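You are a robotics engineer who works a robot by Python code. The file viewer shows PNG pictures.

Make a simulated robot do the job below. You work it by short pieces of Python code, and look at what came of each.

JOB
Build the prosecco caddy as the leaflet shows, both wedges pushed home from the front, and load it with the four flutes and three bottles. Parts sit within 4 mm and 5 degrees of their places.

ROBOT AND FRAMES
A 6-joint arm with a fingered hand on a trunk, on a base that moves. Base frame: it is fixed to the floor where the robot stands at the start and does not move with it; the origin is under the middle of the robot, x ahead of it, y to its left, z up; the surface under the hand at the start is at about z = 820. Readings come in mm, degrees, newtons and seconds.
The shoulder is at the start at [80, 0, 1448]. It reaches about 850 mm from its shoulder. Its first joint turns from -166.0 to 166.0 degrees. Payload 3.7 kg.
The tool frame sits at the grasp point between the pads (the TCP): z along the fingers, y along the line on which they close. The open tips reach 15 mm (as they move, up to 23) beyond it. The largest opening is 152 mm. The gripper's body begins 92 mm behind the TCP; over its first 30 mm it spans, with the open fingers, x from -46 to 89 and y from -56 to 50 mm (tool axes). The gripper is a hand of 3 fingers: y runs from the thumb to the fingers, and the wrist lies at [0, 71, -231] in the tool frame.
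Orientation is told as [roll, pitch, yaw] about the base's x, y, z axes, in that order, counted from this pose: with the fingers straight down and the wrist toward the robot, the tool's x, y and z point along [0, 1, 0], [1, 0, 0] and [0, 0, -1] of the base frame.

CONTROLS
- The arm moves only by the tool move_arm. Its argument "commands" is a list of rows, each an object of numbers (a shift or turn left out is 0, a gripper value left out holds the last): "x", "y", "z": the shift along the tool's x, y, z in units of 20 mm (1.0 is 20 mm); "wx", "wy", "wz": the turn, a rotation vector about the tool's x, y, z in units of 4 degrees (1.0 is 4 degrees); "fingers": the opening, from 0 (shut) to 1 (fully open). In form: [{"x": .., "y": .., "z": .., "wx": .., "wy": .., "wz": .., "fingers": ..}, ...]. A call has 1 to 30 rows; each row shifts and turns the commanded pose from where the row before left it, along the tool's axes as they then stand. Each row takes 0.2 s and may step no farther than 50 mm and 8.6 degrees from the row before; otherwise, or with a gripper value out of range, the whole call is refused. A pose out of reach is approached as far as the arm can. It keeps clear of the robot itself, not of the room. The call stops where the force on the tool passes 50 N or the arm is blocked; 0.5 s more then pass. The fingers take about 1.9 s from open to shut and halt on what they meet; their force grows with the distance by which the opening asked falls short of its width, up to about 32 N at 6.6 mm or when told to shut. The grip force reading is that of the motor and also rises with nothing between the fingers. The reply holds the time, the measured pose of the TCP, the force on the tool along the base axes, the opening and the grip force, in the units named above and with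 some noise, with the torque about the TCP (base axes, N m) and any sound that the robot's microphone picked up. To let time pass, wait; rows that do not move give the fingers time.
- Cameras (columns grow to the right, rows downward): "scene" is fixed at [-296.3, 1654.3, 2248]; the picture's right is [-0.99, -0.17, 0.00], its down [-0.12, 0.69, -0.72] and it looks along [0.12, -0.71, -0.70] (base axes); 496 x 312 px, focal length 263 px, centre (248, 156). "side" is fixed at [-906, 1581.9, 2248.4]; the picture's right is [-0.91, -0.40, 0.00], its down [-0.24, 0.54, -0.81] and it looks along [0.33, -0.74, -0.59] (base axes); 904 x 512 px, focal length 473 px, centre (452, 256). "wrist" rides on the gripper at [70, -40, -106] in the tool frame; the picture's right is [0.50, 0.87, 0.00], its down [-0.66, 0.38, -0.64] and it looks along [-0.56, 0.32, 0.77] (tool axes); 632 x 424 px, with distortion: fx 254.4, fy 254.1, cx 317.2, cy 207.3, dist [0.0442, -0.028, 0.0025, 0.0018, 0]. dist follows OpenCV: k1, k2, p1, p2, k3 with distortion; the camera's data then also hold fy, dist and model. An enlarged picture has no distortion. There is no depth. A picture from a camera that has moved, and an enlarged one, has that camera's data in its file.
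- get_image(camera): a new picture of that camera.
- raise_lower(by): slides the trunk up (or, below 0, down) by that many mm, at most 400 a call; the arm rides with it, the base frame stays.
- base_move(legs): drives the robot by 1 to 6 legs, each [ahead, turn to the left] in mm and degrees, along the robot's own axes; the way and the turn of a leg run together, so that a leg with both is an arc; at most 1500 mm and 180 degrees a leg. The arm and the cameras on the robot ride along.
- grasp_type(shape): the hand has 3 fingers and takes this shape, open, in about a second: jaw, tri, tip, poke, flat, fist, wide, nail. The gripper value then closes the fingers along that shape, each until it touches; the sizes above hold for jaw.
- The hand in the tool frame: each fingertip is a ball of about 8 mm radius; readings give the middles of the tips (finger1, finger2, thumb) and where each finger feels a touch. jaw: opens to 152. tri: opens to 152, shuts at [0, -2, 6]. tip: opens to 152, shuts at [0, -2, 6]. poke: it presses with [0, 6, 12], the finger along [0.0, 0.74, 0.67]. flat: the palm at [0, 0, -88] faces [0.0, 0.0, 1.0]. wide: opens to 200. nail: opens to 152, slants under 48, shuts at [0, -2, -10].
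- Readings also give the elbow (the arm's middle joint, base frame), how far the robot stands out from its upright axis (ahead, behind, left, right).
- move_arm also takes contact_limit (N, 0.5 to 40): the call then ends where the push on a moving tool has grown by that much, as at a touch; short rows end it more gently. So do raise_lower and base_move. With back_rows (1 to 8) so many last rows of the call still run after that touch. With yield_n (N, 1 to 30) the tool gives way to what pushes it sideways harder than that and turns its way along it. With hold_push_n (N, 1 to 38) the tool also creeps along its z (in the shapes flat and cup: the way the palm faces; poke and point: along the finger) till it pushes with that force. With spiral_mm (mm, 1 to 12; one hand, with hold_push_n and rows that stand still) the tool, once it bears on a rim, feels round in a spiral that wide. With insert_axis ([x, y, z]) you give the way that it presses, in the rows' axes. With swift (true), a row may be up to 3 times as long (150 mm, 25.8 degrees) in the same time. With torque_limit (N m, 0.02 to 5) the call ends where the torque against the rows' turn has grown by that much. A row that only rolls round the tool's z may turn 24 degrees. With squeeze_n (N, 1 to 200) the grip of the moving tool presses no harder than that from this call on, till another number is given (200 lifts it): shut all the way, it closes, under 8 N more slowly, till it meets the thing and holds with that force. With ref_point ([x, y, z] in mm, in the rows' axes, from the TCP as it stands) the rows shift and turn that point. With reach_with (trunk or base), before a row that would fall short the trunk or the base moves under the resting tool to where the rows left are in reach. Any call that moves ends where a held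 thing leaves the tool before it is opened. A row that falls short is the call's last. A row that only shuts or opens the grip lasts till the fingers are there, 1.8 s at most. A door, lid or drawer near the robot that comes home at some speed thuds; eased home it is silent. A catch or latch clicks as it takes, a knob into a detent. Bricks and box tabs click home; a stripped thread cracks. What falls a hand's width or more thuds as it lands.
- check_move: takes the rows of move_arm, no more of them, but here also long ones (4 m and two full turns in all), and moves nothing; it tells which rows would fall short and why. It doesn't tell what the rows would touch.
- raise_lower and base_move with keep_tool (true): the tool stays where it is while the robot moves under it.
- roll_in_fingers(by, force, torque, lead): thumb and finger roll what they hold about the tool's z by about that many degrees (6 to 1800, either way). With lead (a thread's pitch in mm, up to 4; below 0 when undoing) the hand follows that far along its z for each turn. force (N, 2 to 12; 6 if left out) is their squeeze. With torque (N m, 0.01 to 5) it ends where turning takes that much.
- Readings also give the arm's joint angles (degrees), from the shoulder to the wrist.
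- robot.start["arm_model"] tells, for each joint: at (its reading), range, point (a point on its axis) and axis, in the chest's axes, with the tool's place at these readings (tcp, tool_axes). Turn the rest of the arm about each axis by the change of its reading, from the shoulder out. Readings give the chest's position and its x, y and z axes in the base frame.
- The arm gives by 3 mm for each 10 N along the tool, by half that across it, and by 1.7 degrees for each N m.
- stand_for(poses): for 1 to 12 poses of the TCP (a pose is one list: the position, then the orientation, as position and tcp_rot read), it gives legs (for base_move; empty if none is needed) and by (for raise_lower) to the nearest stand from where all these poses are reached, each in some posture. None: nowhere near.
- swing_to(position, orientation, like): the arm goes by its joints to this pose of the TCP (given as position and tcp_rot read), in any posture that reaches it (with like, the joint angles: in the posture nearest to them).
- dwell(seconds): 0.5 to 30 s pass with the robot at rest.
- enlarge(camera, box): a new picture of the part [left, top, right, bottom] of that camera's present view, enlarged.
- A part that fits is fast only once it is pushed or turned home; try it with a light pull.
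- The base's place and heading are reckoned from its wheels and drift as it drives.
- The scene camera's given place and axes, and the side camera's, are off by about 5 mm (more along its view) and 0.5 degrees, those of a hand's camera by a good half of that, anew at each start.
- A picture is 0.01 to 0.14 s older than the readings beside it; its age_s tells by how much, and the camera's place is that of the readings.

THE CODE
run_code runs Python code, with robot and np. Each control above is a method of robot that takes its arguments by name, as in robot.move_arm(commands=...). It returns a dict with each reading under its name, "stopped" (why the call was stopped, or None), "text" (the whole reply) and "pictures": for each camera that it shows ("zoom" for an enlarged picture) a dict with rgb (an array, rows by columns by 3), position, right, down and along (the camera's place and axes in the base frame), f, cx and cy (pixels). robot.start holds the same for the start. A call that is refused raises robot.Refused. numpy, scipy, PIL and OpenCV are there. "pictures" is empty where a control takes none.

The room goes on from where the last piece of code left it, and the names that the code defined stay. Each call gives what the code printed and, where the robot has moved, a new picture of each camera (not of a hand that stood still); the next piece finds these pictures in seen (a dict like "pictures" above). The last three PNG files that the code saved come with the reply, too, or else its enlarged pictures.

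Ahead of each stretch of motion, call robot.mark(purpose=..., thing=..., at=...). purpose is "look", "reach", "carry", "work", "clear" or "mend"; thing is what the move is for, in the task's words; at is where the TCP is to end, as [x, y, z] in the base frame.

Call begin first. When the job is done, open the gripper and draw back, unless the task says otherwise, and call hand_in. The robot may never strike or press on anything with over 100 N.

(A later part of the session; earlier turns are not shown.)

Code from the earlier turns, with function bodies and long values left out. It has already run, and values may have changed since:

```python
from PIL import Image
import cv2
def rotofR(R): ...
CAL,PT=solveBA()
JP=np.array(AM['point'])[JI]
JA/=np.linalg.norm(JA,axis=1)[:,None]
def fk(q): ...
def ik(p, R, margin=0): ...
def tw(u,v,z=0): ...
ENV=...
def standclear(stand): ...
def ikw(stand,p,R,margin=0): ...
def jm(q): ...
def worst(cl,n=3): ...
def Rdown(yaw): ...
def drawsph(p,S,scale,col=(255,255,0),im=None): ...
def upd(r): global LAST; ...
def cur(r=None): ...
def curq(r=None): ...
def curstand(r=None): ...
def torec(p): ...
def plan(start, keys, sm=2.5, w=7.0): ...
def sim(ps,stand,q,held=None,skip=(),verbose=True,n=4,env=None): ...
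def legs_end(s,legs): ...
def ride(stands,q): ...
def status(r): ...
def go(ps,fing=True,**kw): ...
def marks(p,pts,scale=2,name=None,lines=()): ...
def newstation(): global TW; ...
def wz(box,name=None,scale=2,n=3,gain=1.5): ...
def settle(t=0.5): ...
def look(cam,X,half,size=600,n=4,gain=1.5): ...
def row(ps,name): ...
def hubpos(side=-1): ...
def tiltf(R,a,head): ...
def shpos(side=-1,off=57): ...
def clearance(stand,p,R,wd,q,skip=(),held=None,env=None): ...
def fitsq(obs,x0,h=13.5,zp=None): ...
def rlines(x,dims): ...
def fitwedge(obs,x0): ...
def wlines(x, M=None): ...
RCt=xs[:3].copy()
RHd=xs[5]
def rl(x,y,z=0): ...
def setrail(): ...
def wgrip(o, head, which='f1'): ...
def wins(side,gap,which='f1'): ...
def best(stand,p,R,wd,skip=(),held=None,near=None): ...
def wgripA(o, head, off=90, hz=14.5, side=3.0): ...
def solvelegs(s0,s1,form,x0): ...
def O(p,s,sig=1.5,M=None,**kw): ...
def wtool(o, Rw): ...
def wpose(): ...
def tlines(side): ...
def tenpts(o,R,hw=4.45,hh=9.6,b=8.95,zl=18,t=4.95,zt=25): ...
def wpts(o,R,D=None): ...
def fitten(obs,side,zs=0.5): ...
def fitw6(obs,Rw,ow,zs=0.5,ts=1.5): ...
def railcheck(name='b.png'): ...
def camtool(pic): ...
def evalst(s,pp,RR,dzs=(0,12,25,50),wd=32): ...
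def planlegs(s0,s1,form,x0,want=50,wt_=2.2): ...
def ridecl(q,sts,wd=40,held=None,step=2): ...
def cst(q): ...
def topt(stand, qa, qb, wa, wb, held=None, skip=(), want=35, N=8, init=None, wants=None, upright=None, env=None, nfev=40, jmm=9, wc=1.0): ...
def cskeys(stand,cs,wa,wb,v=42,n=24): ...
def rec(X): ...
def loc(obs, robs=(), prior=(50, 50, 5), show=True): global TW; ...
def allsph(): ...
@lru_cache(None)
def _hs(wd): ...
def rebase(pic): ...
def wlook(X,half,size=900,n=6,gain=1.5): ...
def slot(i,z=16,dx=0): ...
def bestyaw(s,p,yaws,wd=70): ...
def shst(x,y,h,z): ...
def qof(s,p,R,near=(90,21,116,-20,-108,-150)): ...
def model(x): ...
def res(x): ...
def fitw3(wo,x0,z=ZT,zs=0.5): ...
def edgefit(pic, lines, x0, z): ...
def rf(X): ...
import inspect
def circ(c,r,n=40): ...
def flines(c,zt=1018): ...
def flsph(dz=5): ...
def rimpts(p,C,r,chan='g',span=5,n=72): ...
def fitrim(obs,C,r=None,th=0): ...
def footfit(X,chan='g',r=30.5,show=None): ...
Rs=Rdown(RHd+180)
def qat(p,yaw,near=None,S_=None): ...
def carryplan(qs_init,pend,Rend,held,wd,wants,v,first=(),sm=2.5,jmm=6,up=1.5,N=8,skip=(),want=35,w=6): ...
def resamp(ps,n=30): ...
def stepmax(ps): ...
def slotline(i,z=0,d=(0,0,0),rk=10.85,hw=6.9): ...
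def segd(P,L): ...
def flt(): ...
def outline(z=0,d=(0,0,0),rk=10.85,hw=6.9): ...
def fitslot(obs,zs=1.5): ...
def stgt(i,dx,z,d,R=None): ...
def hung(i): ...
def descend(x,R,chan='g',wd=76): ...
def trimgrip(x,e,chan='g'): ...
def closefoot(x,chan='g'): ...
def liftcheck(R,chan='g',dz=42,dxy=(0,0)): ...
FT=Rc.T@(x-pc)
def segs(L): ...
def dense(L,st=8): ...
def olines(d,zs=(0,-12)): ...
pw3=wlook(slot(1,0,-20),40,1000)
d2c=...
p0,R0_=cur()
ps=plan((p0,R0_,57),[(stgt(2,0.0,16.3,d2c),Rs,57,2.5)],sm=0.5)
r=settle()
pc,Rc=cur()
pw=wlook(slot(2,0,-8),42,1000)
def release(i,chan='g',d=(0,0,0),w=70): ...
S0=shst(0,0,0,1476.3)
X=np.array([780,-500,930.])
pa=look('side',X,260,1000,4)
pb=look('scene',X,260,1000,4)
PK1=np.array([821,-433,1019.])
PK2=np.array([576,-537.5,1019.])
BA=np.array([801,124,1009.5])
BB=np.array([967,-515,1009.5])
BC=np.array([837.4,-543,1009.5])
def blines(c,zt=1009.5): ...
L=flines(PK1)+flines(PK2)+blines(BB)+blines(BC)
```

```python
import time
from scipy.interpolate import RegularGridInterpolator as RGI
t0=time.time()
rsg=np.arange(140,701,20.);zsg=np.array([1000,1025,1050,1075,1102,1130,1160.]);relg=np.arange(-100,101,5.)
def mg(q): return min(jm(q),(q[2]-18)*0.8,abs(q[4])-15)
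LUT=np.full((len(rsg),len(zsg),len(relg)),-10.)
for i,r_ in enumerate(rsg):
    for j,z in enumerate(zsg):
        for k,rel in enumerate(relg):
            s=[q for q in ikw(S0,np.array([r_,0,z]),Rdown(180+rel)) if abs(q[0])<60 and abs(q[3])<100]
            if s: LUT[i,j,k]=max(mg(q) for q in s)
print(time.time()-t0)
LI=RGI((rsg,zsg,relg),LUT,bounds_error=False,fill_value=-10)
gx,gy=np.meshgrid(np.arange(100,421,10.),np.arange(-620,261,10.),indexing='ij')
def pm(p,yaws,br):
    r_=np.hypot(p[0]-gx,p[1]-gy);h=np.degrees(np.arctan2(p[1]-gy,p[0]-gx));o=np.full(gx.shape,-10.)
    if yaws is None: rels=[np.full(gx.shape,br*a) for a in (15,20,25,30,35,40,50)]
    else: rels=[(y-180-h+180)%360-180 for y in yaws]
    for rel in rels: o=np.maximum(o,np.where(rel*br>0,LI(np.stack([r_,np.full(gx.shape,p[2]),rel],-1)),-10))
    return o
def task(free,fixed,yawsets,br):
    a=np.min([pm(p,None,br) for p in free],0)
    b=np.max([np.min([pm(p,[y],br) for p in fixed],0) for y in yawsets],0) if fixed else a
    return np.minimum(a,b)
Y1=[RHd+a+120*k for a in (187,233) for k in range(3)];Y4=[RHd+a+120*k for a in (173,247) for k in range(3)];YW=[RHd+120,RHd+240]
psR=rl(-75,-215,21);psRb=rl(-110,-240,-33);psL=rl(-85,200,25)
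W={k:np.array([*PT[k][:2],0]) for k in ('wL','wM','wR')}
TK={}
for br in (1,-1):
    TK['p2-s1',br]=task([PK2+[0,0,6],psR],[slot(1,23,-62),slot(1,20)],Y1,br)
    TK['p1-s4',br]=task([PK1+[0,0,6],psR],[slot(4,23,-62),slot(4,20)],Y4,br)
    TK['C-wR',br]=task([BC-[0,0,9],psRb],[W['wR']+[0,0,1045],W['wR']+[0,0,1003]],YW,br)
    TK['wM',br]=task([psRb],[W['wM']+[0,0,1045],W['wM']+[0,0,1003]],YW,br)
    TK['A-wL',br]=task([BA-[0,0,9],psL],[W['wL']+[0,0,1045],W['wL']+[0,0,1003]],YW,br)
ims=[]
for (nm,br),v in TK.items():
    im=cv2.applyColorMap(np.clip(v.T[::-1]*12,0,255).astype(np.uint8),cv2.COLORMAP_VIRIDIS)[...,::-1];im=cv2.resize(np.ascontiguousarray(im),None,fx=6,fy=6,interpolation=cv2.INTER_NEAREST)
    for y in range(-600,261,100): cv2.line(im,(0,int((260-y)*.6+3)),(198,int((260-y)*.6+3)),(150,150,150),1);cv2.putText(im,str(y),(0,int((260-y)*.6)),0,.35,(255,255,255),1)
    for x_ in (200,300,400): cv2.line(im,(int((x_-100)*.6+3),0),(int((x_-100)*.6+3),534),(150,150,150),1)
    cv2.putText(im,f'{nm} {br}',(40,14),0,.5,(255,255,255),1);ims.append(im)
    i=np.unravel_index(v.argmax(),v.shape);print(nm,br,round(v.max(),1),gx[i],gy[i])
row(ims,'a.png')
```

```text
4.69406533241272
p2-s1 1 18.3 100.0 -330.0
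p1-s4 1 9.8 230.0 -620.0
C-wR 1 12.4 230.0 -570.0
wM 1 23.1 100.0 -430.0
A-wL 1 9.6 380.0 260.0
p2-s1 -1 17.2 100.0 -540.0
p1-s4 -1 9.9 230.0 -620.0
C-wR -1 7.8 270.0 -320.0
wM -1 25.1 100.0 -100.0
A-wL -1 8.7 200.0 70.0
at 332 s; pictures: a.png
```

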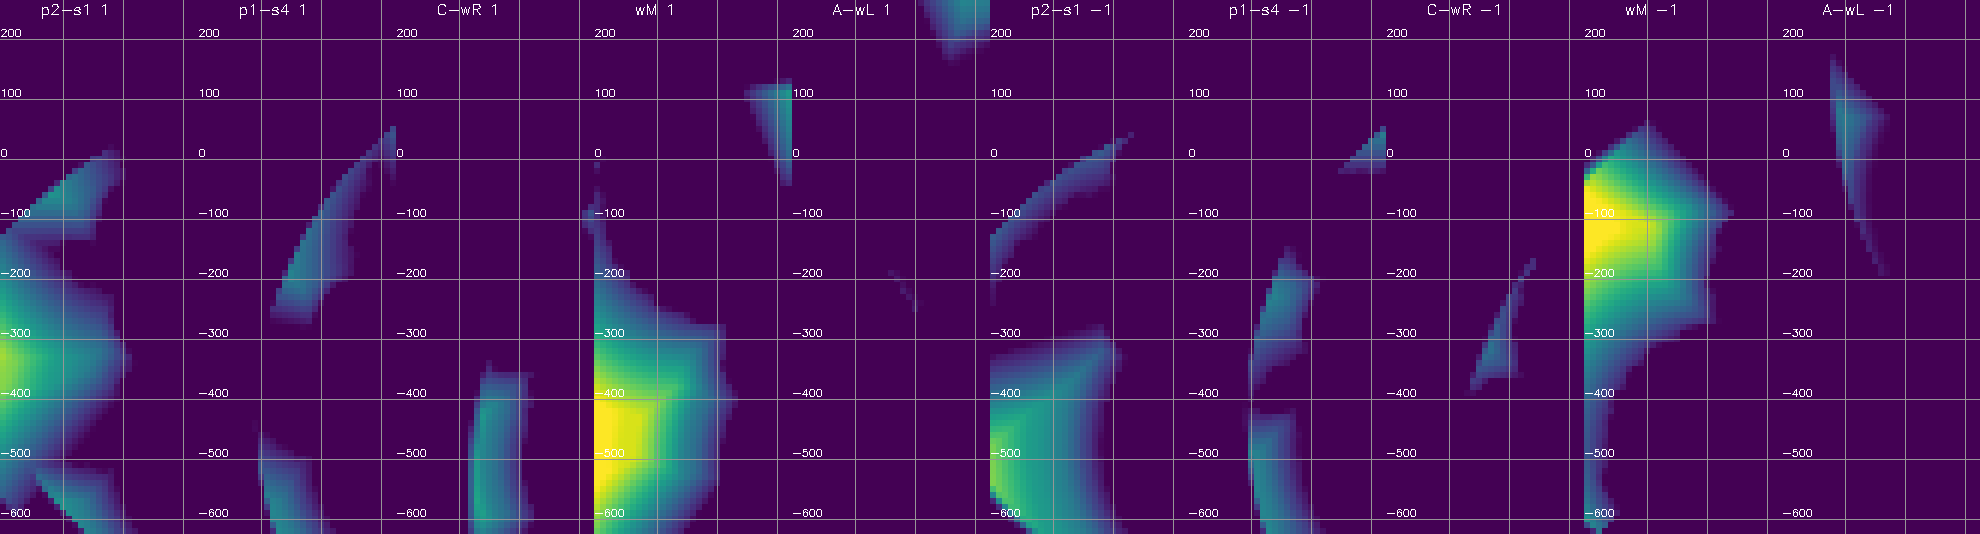

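```python
print(ENV['wallR'],ENV['legs'],tw(0,0,0),tw(-300,-20,0))
v=np.minimum(np.minimum(TK['p2-s1',1],TK['p1-s4',1]),TK['C-wR',1])
for j in range(0,14): print(int(gy[0,j]),np.round(v[10:19,j]).astype(int), [ (h,round(standclear(shst(240,gy[0,j],h,1476)))) for h in (0,-20,-40,-60)])
pa=look('side',[150,-800,0],500,900,3);pb=look('scene',[150,-800,0],500,900,3)
Lw=[np.array([tw(u,-20,0) for u in (-700,-300,0,300)]),circ([175,-520,0],268)]
row([marks(pa,{},1,None,Lw),marks(pb,{},1,None,Lw)],'a.png')
```

```text
[('box', array([  519.6 , -1302.96,  1200.  ]), array([[ 1.  , -0.09,  0.  ],
       [ 0.09,  1.  ,  0.  ],
       [ 0.  ,  0.  ,  1.  ]]), array([3000.,  500., 1300.]))] [('cyl', array([367.42, 962.51]), 29, 0, 800), ('cyl', array([ 523, -743]), 35, 0, 800), ('cyl', array([ 841, 1005]), 35, 0, 800), ('cyl', array([1000, -708]), 35, 0, 800)] [ 474. -795.    0.] [ 176.99 -841.74    0.  ]
-620 [-10  -9  -7   2   9   8   7   6   5] [(0, -60), (-20, -33), (-40, -10), (-60, 6)]
-610 [-10  -9   1  10   9   8   7   6   5] [(0, -50), (-20, -23), (-40, 0), (-60, 16)]
-600 [-10  -2   5   9   9   8   7   6   4] [(0, -40), (-20, -13), (-40, 10), (-60, 26)]
-590 [-10  -2   6   9   9   7   6   5   4] [(0, -30), (-20, -3), (-40, 20), (-60, 36)]
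-580 [-9 -1  6  9  8  7  6  4  3] [(0, -20), (-20, 7), (-40, 30), (-60, 46)]
-570 [-8 -1  6  9  8  7  5  4  3] [(0, -10), (-20, 17), (-40, 40), (-60, 56)]
-560 [-8  0  6  7  7  6  5  4  2] [(0, 0), (-20, 27), (-40, 50), (-60, 66)]
-550 [-8  0  6  6  6  5  4  3  2] [(0, 10), (-20, 37), (-40, 60), (-60, 76)]
-540 [-8  0  5  5  4  4  4  3  2] [(0, 20), (-20, 47), (-40, 70), (-60, 85)]
-530 [-8  0  4  3  3  3  3  2  1] [(0, 30), (-20, 57), (-40, 80), (-60, 95)]
-520 [-8 -1  2  2  2  2  1  0  1] [(0, 40), (-20, 67), (-40, 90), (-60, 105)]
-510 [-9 -1  0  0  1 -1 -2 -3 -2] [(0, 50), (-20, 77), (-40, 99), (-60, 115)]
-500 [-9 -1 -3 -3 -4 -6 -7 -6 -7] [(0, 60), (-20, 87), (-40, 109), (-60, 125)]
-490 [-10  -2  -1  -3  -5  -7  -9  -9 -10] [(0, 70), (-20, 97), (-40, 119), (-60, 135)]
at 332 s; pictures: a.png
```

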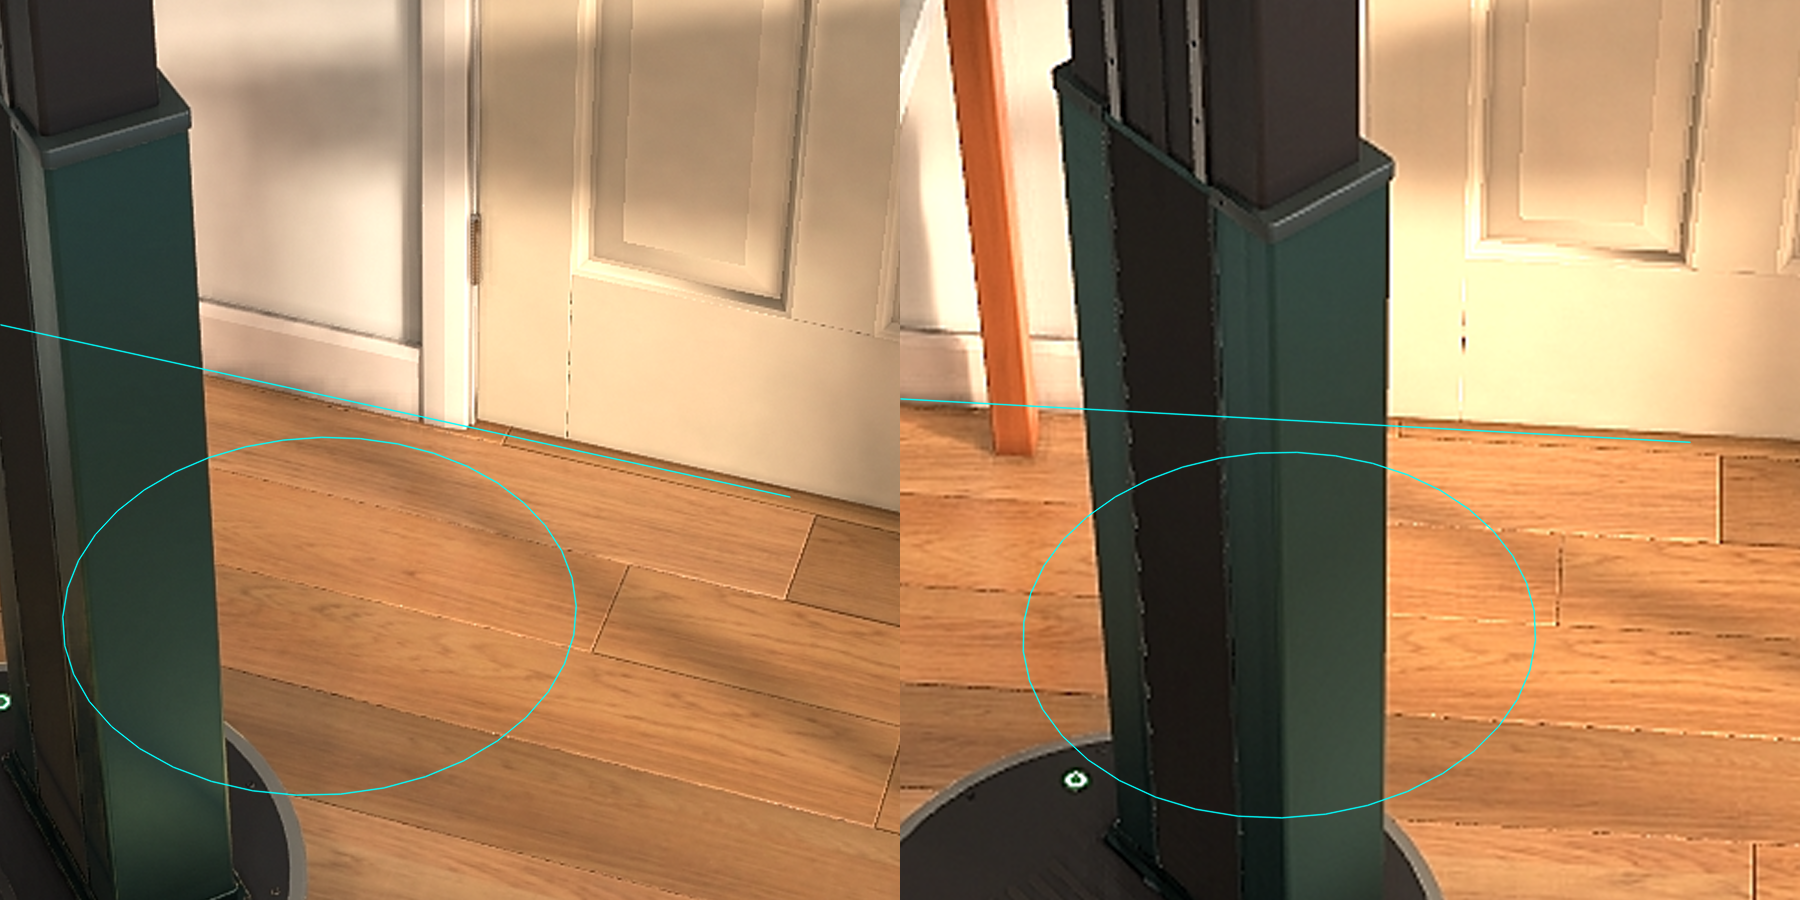

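```python
for j in range(10,22): print(int(gy[0,j]),np.round(TK['p2-s1',-1][10:19,j]).astype(int),np.round(TK['p1-s4',-1][10:19,j]).astype(int))
print(ENV['wedgeL'],ENV['tenL'])
SH=shst(238,-478,25,1476.3);print(SH,standclear(SH))
def rep(S_,p,yaw,wd,br,held=None,skip=(),n=4):
    s=[q for q in ikw(S_,np.array(p,float),Rdown(yaw)) if q[5]*br>0 and abs(q[3])<100]
    if not s: print('   none',np.round(p),yaw);return
    q=max(s,key=jm);print('  ',np.round(p),round(yaw),np.round(q),'jm',round(jm(q)),worst(clearance(S_,np.array(p,float),Rdown(yaw),wd,q,skip,held),n));return q
for p,y,wd in [(PK2+[0,0,6],135,80),(PK2+[0,0,55],138,84),(psR,152,57),(slot(1,23,-62),190,57),(slot(1,18),190,57),(slot(1,18),190,67),(slot(1,18),186,67),(slot(1,18),194,67),(PK1+[0,0,6],160,80),(PK1+[0,0,6],150,80),(slot(4,23,-62),176,57),(slot(4,18),176,67)]:
    rep(SH,p,y,wd,-1,None,(('rail','fing'),))
```

```text
-520 [10  9  9  8  6  5  4  2  1] [5 9 9 8 6 5 4 2 1]
-510 [10  9  9  7  6  5  4  2  1] [7 9 9 7 6 5 4 2 1]
-500 [10  9  9  7  6  5  4  2  1] [8 9 9 7 6 5 4 2 1]
-490 [10  9  9  7  6  5  4  2  1] [9 9 9 7 6 5 4 2 1]
-480 [10  9  8  7  6  5  4  2  0] [8 8 8 7 6 5 4 2 0]
-470 [10  9  9  7  6  5  4  2  0] [7 7 7 7 6 5 4 2 0]
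-460 [10  9  9  7  6  5  4  2  1] [6 6 6 6 6 5 4 2 1]
-450 [10  9  9  7  6  5  4  2  1] [5 5 5 5 5 5 4 2 0]
-440 [10  9  9  8  6  5  4  2  1] [ 4  4  4  4  4  4  4  2 -1]
-430 [10  9  9  8  7  5  4  3  1] [ 2  2  2  2  3  3  3  2 -3]
-420 [10  9  9  8  7  5  4  3  2] [ 1  1 -1 -3 -2 -1  0  1 -4]
-410 [10 10  9  8  7  6  4  3  2] [ 0 -1 -5 -7 -7 -6 -2  0 -5]
[('box', array([ 572.99,  -92.05, 1089.26]), array([[ 1.  , -0.06,  0.  ],
       [ 0.06,  1.  ,  0.  ],
       [ 0.  ,  0.  ,  1.  ]]), array([ 9. ,  6.2, 10.5]))] [('box', array([ 590.96,  -91.01, 1091.26]), array([[ 1.  , -0.06,  0.  ],
       [ 0.06,  1.  ,  0.  ],
       [ 0.  ,  0.  ,  1.  ]]), array([ 9. ,  9. , 12.5]))]
(np.float64(165.495377037068), np.float64(-511.8094609392559), 25, 1476.3) 47.64137740479168
Traceback (most recent call last):
  File "code222", line 9, in <module>
    rep(SH,p,y,wd,-1,None,(('rail','fing'),))
    ~~~^^^^^^^^^^^^^^^^^^^^^^^^^^^^^^^^^^^^^^
  File "code222", line 5, in rep
    s=[q for q in ikw(S_,np.array(p,float),Rdown(yaw)) if q[5]*br>0 and abs(q[3])<100]
                  ~~~^^^^^^^^^^^^^^^^^^^^^^^^^^^^^^^^^
  File "code14", line 99, in ikw
    c,Rc=chestT(stand);return ik(Rc.T@(np.asarray(p,float)-c),Rc.T@R,margin)
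                              ~~^^^^^^^^^^^^^^^^^^^^^^^^^^^^^^^^^^^^^^^^^^^^
  File "code14", line 8, in ik
    w=p+R@WR-SH;out=[]
      ~~~~~~^~~
ValueError: operands could not be broadcast together with shapes (3,) (4,)
at 332 s; pictures: none, as the robot has not moved
```

```python
import types,dis
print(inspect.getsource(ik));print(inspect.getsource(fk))
used={}
def names(co):
    s={i.argval for i in dis.get_instructions(co) if i.opname=='LOAD_GLOBAL'}
    for c in co.co_consts:
        if isinstance(c,types.CodeType): s|=names(c)
    return s
for k,f in list(globals().items()):
    f=getattr(f,'__wrapped__',f)
    if isinstance(f,types.FunctionType) and f.__code__.co_filename.startswith('code'):
        for n in names(f.__code__):
            if n in globals() and not callable(globals()[n]) and not isinstance(globals()[n],types.ModuleType): used.setdefault(n,[]).append(k)
for n,v in used.items(): print(n,v[:8])
import linecache
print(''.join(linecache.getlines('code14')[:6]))
```

```text
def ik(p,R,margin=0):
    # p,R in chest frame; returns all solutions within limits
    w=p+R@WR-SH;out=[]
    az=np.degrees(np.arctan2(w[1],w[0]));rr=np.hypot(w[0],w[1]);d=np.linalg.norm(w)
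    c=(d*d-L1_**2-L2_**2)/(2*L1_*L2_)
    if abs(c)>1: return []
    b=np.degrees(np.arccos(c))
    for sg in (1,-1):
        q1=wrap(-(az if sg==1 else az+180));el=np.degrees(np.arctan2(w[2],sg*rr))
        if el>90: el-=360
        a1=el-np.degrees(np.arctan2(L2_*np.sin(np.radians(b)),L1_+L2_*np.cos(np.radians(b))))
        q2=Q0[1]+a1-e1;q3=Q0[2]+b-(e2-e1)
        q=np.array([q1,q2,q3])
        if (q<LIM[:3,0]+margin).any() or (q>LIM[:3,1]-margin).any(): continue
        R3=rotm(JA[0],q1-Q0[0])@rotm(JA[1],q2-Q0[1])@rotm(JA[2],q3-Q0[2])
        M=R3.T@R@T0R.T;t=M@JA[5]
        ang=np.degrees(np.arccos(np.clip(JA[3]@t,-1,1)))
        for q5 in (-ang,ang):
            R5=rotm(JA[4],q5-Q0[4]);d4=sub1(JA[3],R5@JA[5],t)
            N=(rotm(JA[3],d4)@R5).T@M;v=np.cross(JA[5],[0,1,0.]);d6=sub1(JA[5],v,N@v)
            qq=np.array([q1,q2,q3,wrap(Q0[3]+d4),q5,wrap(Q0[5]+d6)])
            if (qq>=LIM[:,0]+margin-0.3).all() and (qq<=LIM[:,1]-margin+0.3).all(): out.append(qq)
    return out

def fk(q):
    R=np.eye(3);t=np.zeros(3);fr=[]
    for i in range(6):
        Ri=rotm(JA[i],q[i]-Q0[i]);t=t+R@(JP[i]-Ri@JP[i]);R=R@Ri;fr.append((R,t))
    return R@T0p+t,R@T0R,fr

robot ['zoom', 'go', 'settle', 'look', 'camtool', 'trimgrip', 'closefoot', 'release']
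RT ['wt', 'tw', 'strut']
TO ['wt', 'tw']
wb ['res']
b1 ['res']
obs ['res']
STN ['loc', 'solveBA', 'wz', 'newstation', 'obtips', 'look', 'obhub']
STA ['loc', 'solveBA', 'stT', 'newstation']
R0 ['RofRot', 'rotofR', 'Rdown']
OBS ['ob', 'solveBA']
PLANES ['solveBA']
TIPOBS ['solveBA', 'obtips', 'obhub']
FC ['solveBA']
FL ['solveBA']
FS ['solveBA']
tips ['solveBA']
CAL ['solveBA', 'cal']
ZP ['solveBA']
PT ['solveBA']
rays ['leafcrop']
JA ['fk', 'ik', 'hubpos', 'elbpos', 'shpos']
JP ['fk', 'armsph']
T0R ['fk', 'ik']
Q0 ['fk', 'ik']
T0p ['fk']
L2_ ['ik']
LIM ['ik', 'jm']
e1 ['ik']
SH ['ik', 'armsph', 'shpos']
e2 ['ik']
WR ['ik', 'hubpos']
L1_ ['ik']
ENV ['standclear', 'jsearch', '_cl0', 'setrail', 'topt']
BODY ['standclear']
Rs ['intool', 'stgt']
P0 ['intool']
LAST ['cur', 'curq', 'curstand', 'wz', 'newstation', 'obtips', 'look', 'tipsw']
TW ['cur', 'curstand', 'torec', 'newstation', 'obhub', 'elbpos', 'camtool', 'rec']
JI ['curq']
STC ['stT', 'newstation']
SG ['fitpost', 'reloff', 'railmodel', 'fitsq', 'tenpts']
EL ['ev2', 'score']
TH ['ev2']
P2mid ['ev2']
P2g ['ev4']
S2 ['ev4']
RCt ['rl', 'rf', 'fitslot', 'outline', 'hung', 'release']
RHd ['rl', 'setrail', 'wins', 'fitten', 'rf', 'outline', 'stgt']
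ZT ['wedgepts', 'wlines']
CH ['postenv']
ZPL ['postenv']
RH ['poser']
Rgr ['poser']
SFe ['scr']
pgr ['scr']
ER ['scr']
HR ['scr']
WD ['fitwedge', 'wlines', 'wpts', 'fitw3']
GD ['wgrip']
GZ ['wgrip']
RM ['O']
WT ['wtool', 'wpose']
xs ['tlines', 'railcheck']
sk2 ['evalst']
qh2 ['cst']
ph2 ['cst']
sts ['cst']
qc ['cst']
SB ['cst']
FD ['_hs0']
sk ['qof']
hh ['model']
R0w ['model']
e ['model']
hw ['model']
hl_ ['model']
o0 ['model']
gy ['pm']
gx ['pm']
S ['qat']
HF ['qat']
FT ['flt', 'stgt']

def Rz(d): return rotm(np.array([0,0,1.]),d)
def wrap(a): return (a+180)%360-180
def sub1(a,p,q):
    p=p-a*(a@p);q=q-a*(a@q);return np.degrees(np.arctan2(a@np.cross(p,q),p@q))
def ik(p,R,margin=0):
at 332 s; pictures: none, as the robot has not moved
```

```python
print(JP,JA)
SH=np.array([JP[0][0],JP[0][1],JP[1][2]]);print(SH)
q=curq();p_,R_,_=fk(q);print(q,[np.round(a,2) for a in ik(p_,R_)]);print(ikw(curstand(),*cur()))
STH=shst(232,-484,22,1476.3);print(STH,standclear(STH))
for p,y,wd in [(PK2+[0,0,6],135,80),(PK2+[0,0,55],138,84),(psR,152,57),(slot(1,23,-62),190,57),(slot(1,18),190,57),(slot(1,18),190,67),(slot(1,18),186,67),(slot(1,18),194,67),(PK1+[0,0,6],160,80),(PK1+[0,0,6],150,80),(slot(4,23,-62),176,57),(slot(4,18),176,67)]:
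    rep(STH,p,y,wd,-1,None,(('rail','fing'),))
```

```text
[[  79.9    0.1   98.3]
 [  79.9    0.1    0.1]
 [ 320.8 -120.5 -212.4]
 [ 388.7 -154.6 -262.2]
 [ 545.1 -232.9 -294.7]
 [ 500.1 -232.9 -348.3]] [[ 0.   -0.   -1.  ]
 [-0.45 -0.89  0.  ]
 [-0.45 -0.89  0.  ]
 [ 0.88 -0.44 -0.18]
 [-0.37 -0.87  0.31]
 [-0.64 -0.   -0.77]]
[79.9  0.1  0.1]
[103.9  44.6  68.6  32.3 -88.2 130.1] [array([103.89,  44.59,  68.62,  32.3 , -88.2 , 130.12])]
[array([103.96,  44.5 ,  68.42,  32.5 , -88.  , 129.93])]
(np.float64(157.825291634657), np.float64(-513.968527473273), 22, 1476.3) 46.17678616553712
   [ 576. -538. 1025.] 135 [  23.    4.  120.  -27.  -93. -145.] jm 23 [(('pink2', 'fing'), 8), (('postR', 'fing'), 21), (('tenR', 'fing'), 28), (('wedgeR', 'fing'), 29)]
   [ 576. -538. 1074.] 138 [  23.    8.  127.  -25. -102. -152.] jm 14 [(('tenR', 'fing'), 30), (('wedgeR', 'fing'), 32), (('postR', 'fing'), 36), (('pink2', 'fing'), 45)]
   [ 538. -477. 1100.] 152 [  13.    5.  139.  -24. -109. -158.] jm 7 [(('wedgeR', 'fing'), 37), (('tenR', 'fing'), 55), (('postR', 'fing'), 57), (('pink2', 'fing'), 68)]
   [ 533. -154. 1102.] 190 [ -32.   25.  107.  -27. -100. -149.] jm 16 [(('tenL', 'fing'), 36), (('wedgeL', 'fing'), 38), (('hung2', 'fing'), 42), (('postL', 'fing'), 43)]
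   [ 595. -151. 1097.] 190 [ -26.   31.   96.  -23.  -93. -151.] jm 21 [(('hung2', 'fing'), 5), (('wedgeL', 'fing'), 7), (('tenL', 'fing'), 13), (('postL', 'fing'), 21)]
   [ 595. -151. 1097.] 190 [ -26.   31.   96.  -23.  -93. -151.] jm 21 [(('hung2', 'fing'), 2), (('wedgeL', 'fing'), 6), (('tenL', 'fing'), 12), (('postL', 'fing'), 20)]
   [ 595. -151. 1097.] 186 [ -26.   31.   95.  -26.  -94. -147.] jm 22 [(('hung2', 'fing'), 4), (('wedgeL', 'fing'), 4), (('tenL', 'fing'), 9), (('postL', 'fing'), 19)]
   [ 595. -151. 1097.] 194 [ -25.   30.   97.  -21.  -92. -154.] jm 18 [(('hung2', 'fing'), 1), (('wedgeL', 'fing'), 8), (('tenL', 'fing'), 15), (('postL', 'fing'), 22)]
   [ 821. -433. 1025.] 160 [  14.   44.   53.  -20.  -62. -148.] jm 24 [(('pink1', 'fing'), 8), (('column', 'arm'), 69), (('botC', 'fing'), 73), (('pink1', 'hand'), 79)]
   [ 821. -433. 1025.] 150 [  13.   46.   49.  -27.  -65. -136.] jm 36 [(('pink1', 'fing'), 8), (('botC', 'fing'), 67), (('column', 'arm'), 69), (('pink1', 'hand'), 79)]
   [ 545. -370. 1102.] 176 [  -4.    9.  135.  -20. -106. -162.] jm 9 [(('tenR', 'fing'), 35), (('wedgeR', 'fing'), 38), (('hung3', 'fing'), 42), (('postR', 'fing'), 43)]
   [ 607. -366. 1097.] 176 [   0.   16.  122.  -17. -100. -163.] jm 9 [(('hung3', 'fing'), 2), (('wedgeR', 'fing'), 6), (('tenR', 'fing'), 13), (('postR', 'fing'), 21)]
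at 332 s; pictures: none, as the robot has not moved
```

```python
SG_=curstand()
L1=planlegs(SG_,STH,lambda x:[[0,x[0]],[x[1],0],[0,x[2]]],[39,-637,-68],want=45)
L2=planlegs(SG_,STH,lambda x:[[x[0],x[1]],[x[2],0],[x[3],x[4]]],[-120,55,-420,-120,-80],want=45)
L3=planlegs(SG_,STH,lambda x:[[0,x[0]],[x[1],x[2]],[0,x[3]]],[60,-650,-40,-50],want=45)
for q in ([27,16,128,-25,-109,-152],[30,20,122,-25,-108,-152],[25,22,120,-25,-108,-152]):
    q=np.array(q,float);p,R=ride([STH],q)[0];print(q,np.round(p),np.round(R[:,2],2),np.round(rotofR(R)))
    for L_ in (L1,L2,L3): print('    ',ridecl(q,legs_end(SG_,L_),84,None,1))
```

```text
870 [[0.0, 38.2], [-636.2, 0.0], [0.0, -67.5]] [ 157. -513.   22. 1476.] 47
959 [[-131.9, 49.7], [-419.2, 0.0], [-124.1, -78.9]] [ 157. -513.   22. 1476.] 47
872 [[0.0, 38.1], [-636.1, -0.1], [0.0, -67.3]] [ 155. -513.   22. 1476.] 48
[  27.   16.  128.  -25. -109. -152.] [ 598. -553. 1119.] [ 0.04  0.04 -1.  ] [ -3.  -0. 132.]
     (np.float64(3.23014036981127), ('tenR', 'fing'))
     (np.float64(6.989449232168308), ('tenR', 'fing'))
     (np.float64(3.2356205822800383), ('tenR', 'fing'))
[  30.   20.  122.  -25. -108. -152.] [ 618. -577. 1121.] [ 0.02  0.04 -1.  ] [ -2.  -1. 130.]
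     (np.float64(7.11656721460561), ('tenR', 'fing'))
     (np.float64(6.031947383538409), ('wedgeL', 'fing'))
     (np.float64(6.342648264374207), ('tenR', 'fing'))
[  25.   22.  120.  -25. -108. -152.] [ 635. -543. 1126.] [ 0.02  0.04 -1.  ] [ -2.  -1. 135.]
     (np.float64(11.106232821780281), ('wedgeR', 'fing'))
     (np.float64(7.132481026053691), ('tenR', 'fing'))
     (np.float64(11.497785494304996), ('wedgeR', 'fing'))
at 332 s; pictures: none, as the robot has not moved
```

```python
for a in (8,12):
    R=tiltf(Rdown(137),a,-9);q=best(STH,[612,-545,1163],R,84,(),None,np.array([25,22,120,-25,-108,-152.]))
    print(a,np.round(R[:,2],2),q and (np.round(q[0]),q[1:]),q and ridecl(q[0],legs_end(SG_,L1),84,None,1))
qr=q[0]
S=SG_;p0,R0_=cur();q0=curq();p1=p0+[0,0,26];qa=best(S,p1,R0_,70,(),None,q0)[0]
csx=topt(S,qa,qr,70,84,want=50,N=8,wants={('column','arm'):35,('wedgeL','fing'):32,('tenL','fing'):32,('rail','fing'):35,('hung3','fing'):35,('hung2','fing'):32},nfev=30,jmm=6)
ps=plan((p0,R0_,70),[(p0+[0,0,10],R0_,70,12),(p1,R0_,70,20)]+cskeys(S,csx,70,84,44),sm=2,w=8.3)
print(stepmax(ps));r=sim(ps,S,q0,n=8)
for i in range(0,len(ps),2): print(i,np.round(ps[i][0]),np.round(ps[i][1][:,2],2),np.round(r['qs'][i]))
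```

```text
8 [ 0.14 -0.02 -0.99] (array([  24.,   19.,  133.,  -28., -110., -157.]), (np.float64(5.504791512158533), np.float64(68.89999999999998), ('column', 'arm'))) (np.float64(46.76864427286418), ('tenR', 'fing'))
12 [ 0.21 -0.03 -0.98] (array([  23.,   17.,  136.,  -28., -106., -155.]), (np.float64(9.179964733562215), np.float64(68.89999999999998), ('column', 'arm'))) (np.float64(44.69492582590832), ('wedgeR', 'fing'))
  topt cost 338
(np.float64(14.872886301231873), np.float64(8.266121222769238))
  rows 46 max step 8 jm 6 min|q5| 88 q0 [104.  45.  68.  32. -88. 130.] q1 [  23.   17.  136.  -28. -106. -155.]
   [('rail/fing', 4, 0), ('hung3/fing', 5, 0), ('hung2/fing', 6, 0), ('tenL/fing', 33, 14), ('wedgeL/fing', 38, 14), ('column/arm', 63, 2), ('postL/fing', 66, 14), ('hung2/hand', 87, 0)]
0 [ 599. -222. 1097.] [ 0.01 -0.   -1.  ] [104.  45.  68.  32. -88. 130.]
2 [ 599. -222. 1111.] [ 0.01 -0.   -1.  ] [104.  45.  70.  32. -90. 131.]
4 [ 604. -210. 1130.] [ 0.   -0.11 -0.99] [101.  44.  77.  31. -95. 126.]
6 [ 613. -189. 1141.] [ 0.03 -0.27 -0.96] [  97.   40.   87.   29. -101.  115.]
8 [ 620. -167. 1148.] [ 0.09 -0.41 -0.91] [  93.   36.   96.   26. -105.  104.]
10 [ 626. -143. 1151.] [ 0.19 -0.53 -0.82] [  89.   31.  104.   23. -108.   92.]
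12 [ 631. -118. 1152.] [ 0.31 -0.61 -0.73] [  86.   26.  112.   20. -109.   79.]
14 [ 634.  -91. 1153.] [ 0.44 -0.64 -0.63] [  83.   20.  118.   16. -110.   64.]
16 [ 635.  -63. 1154.] [ 0.56 -0.63 -0.53] [  79.   15.  123.   13. -110.   50.]
18 [ 635.  -34. 1154.] [ 0.68 -0.57 -0.46] [  77.   11.  127.    9. -110.   35.]
20 [ 634.   -5. 1155.] [ 0.78 -0.48 -0.41] [  74.    7.  130.    5. -110.   20.]
22 [ 632.   24. 1155.] [ 0.85 -0.36 -0.38] [  72.    4.  133.    1. -110.    5.]
24 [ 630.   54. 1155.] [ 0.9  -0.22 -0.38] [  69.    3.  135.   -3. -110.  -11.]
26 [ 627.   82. 1155.] [ 0.91 -0.08 -0.41] [  67.    2.  137.   -7. -110.  -25.]
28 [ 623.  111. 1154.] [ 0.89  0.05 -0.45] [  64.    1.  139.  -11. -110.  -41.]
30 [ 619.  139. 1154.] [ 0.84  0.17 -0.51] [  61.    2.  140.  -14. -110.  -55.]
32 [ 614.  166. 1154.] [ 0.76  0.27 -0.59] [  57.    3.  141.  -17. -109.  -70.]
34 [ 609.  193. 1155.] [ 0.66  0.34 -0.67] [  53.    5.  141.  -20. -109.  -84.]
36 [ 603.  218. 1155.] [ 0.56  0.36 -0.75] [  48.    7.  141.  -22. -109.  -98.]
38 [ 597.  242. 1156.] [ 0.45  0.35 -0.82] [  43.    9.  141.  -24. -108. -111.]
40 [ 590.  265. 1157.] [ 0.35  0.31 -0.88] [  38.   11.  140.  -25. -108. -124.]
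42 [ 582.  288. 1158.] [ 0.26  0.23 -0.94] [  32.   14.  139.  -26. -107. -137.]
44 [ 576.  309. 1161.] [ 0.21  0.13 -0.97] [  26.   16.  137.  -28. -107. -149.]
46 [ 572.  319. 1163.] [ 0.19  0.07 -0.98] [  23.   17.  136.  -28. -106. -155.]
at 332 s; pictures: none, as the robot has not moved
```

```python
ps=plan((p0,R0_,70),[(p0+[0,0,10],R0_,70,12),(p1,R0_,70,20)]+cskeys(S,csx,70,84,44),sm=2,w=13.6);ps=resamp(ps)
print(stepmax(ps));r=sim(ps,S,q0,n=6);assert r['jm']>4
robot.mark(purpose='reach',thing='pink flute',at=torec(PK2+[0,0,6]))
rr=go(ps,swift=True);settle()
print(ridecl(curq(),legs_end(curstand(),L1),84,None,1))
pa=look('side',rl(0,0,-70),230,950);pb=look('scene',rl(0,0,-70),230,950)
Lf=flines(slot(2,0),RCt[2]+3)+flines(slot(3,0),RCt[2]+3)+[outline(0)]
row([marks(pa,{},1,None,Lf),marks(pb,{},1,None,Lf)],'a.png')
```

```text
(np.float64(24.311553248192073), np.float64(13.454000558289822))
  rows 30 max step 13 jm 6 min|q5| 88 q0 [104.  45.  68.  32. -88. 130.] q1 [  23.   17.  136.  -28. -106. -155.]
   [('rail/fing', 4, 0), ('hung3/fing', 5, 0), ('hung2/fing', 6, 0), ('tenL/fing', 33, 10), ('wedgeL/fing', 39, 10), ('column/arm', 63, 2)]
stop: None | p [ 574.8  319.  1163.5] rot [ -6.6   9.5 165.5] w 83.0 g 0.0 F [-0.5, 0.2, -0.5] T [0.02, 0.01, -0.01] q [  23.   18.  135.  -28. -107. -155.] stand [ 161.5  123.4   51.4 1476.3]
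  err [ 2.4 -0.2  0.5] [-0.1  0.5 -0.4]
stop: None | p [ 574.6  318.8 1163.2] rot [ -6.6   9.6 165.7] w 83.0 g 0.2 F [0.1, -0.3, -0.9] T [0.01, 0.01, 0.01] q [  24.   18.  135.  -28. -107. -155.] stand [ 161.4  123.5   51.4 1476.3]
(np.float64(45.013134601736944), ('wedgeR', 'fing'))
at 339 s; pictures: scene, wrist, side, a.png
```

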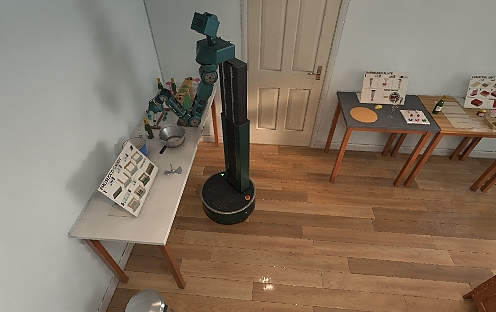

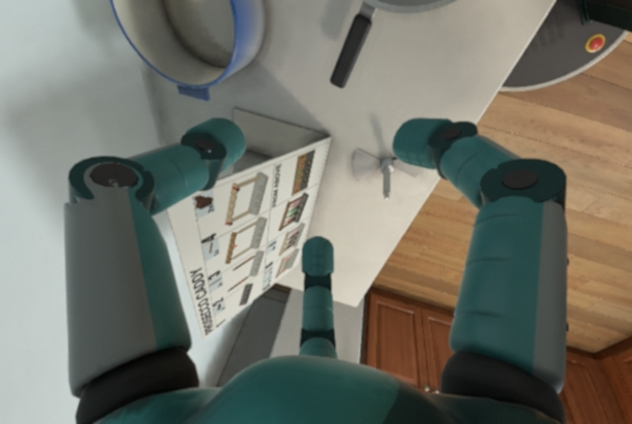

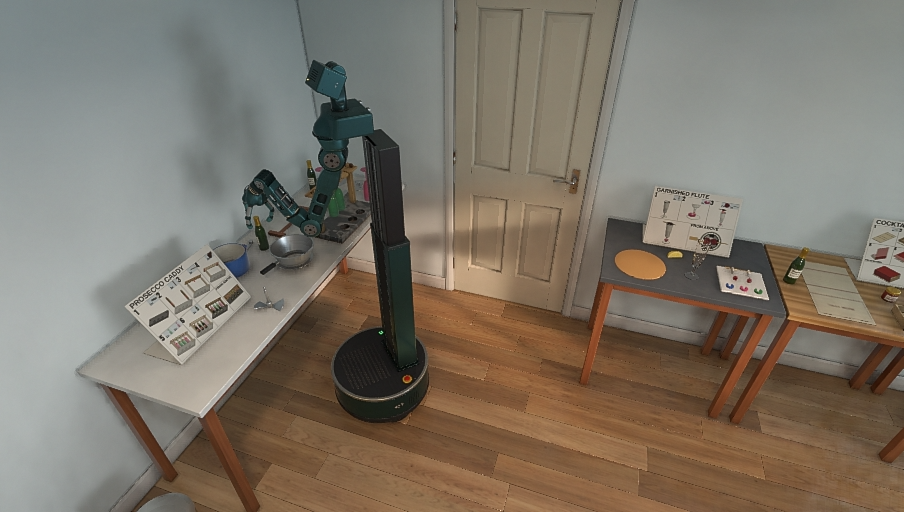

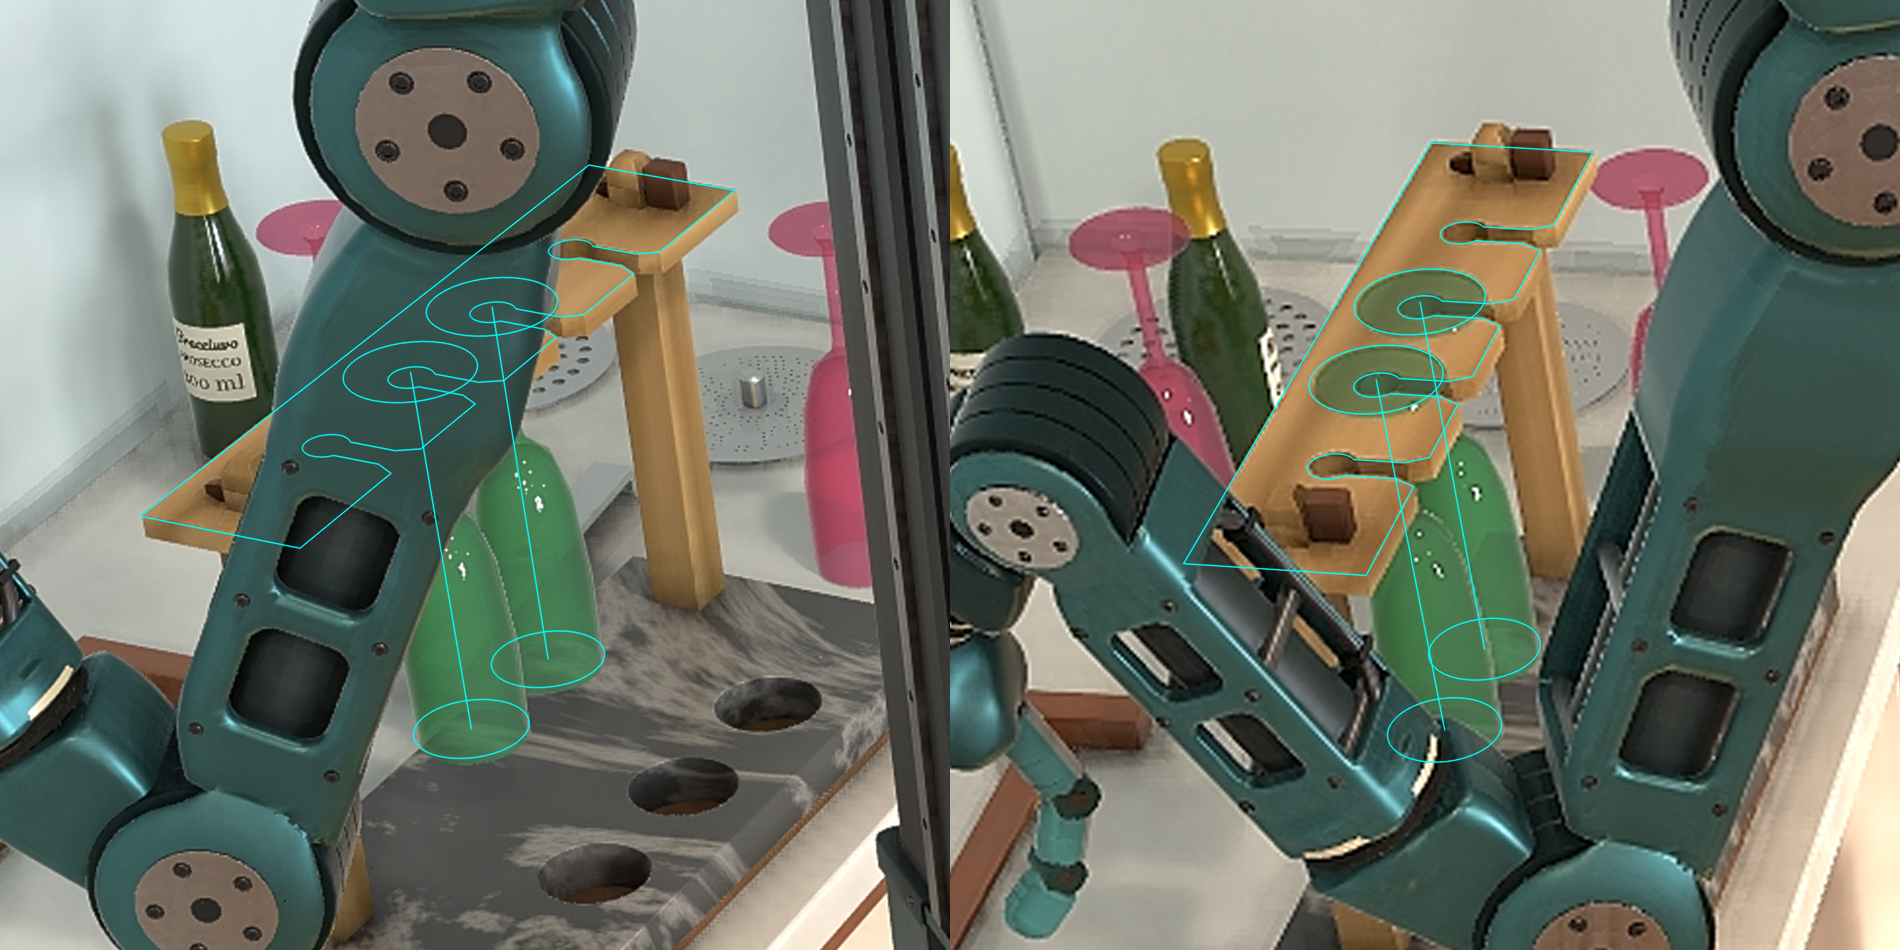

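```python
r=upd(robot.base_move(legs=[[0,38.2],[-632,0],[0,-67.5]]));status(r);print(r['text'][:300])
settle();newstation()
pw=wz([0,0,632,424],None,1,4);pw=rebase(pw)
pa=look('side',hubpos(-1),150,900)
Image.fromarray(marks(pw,{k:v for k,v in PT.items() if k in ('btA','btB','wL','wM','wR','BR','BL','FR','barh','pk1','pk2')},3,None,olines((0,0,0),(0,))+flines(PK1)+flines(PK2)+blines(BB)+blines(BC))).save('a.png')
row([drawsph(pa,allsph(),1)],'b.png')
```

```text
stop: None | p [ 616.6 -561.8 1163.3] rot [ -6.8   9.6 134.2] w 83.0 g 0.1 F [-0.1, -0.3, 0.1] T [0.02, 0.0, 0.01] q [  24.   17.  135.  -28. -107. -155.] stand [ 161.1 -510.2   19.8 1475.8]
time_s: 347.5
position: [623.8, -560.0, 1163.3]
tcp_rot: [-6.8, 9.6, 133.0]
wrist_force: [-0.1, -0.3, 0.1]
ft_torque: [0.02, 0.0, 0.01]
width: 83.0
grip_force: 0.1
shape: jaw
fingertips: [[42.9, 24.5, 6.3], [-42.8, 24.9, 5.9], [0.0, -50.4, 5.6]]
joint angles: [23.7, 17.4, 0.0, 135.4, -27.5, -106.7, 
stop: None | p [ 616.5 -561.7 1164.1] rot [ -6.8   9.6 134.2] w 83.0 g 0.1 F [-0.3, -0.2, 0.0] T [0.01, -0.03, -0.01] q [  24.   17.  135.  -28. -107. -155.] stand [ 161.1 -509.8   19.8 1475.8]
at 348 s; pictures: scene, wrist, side, a.png, b.png
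```

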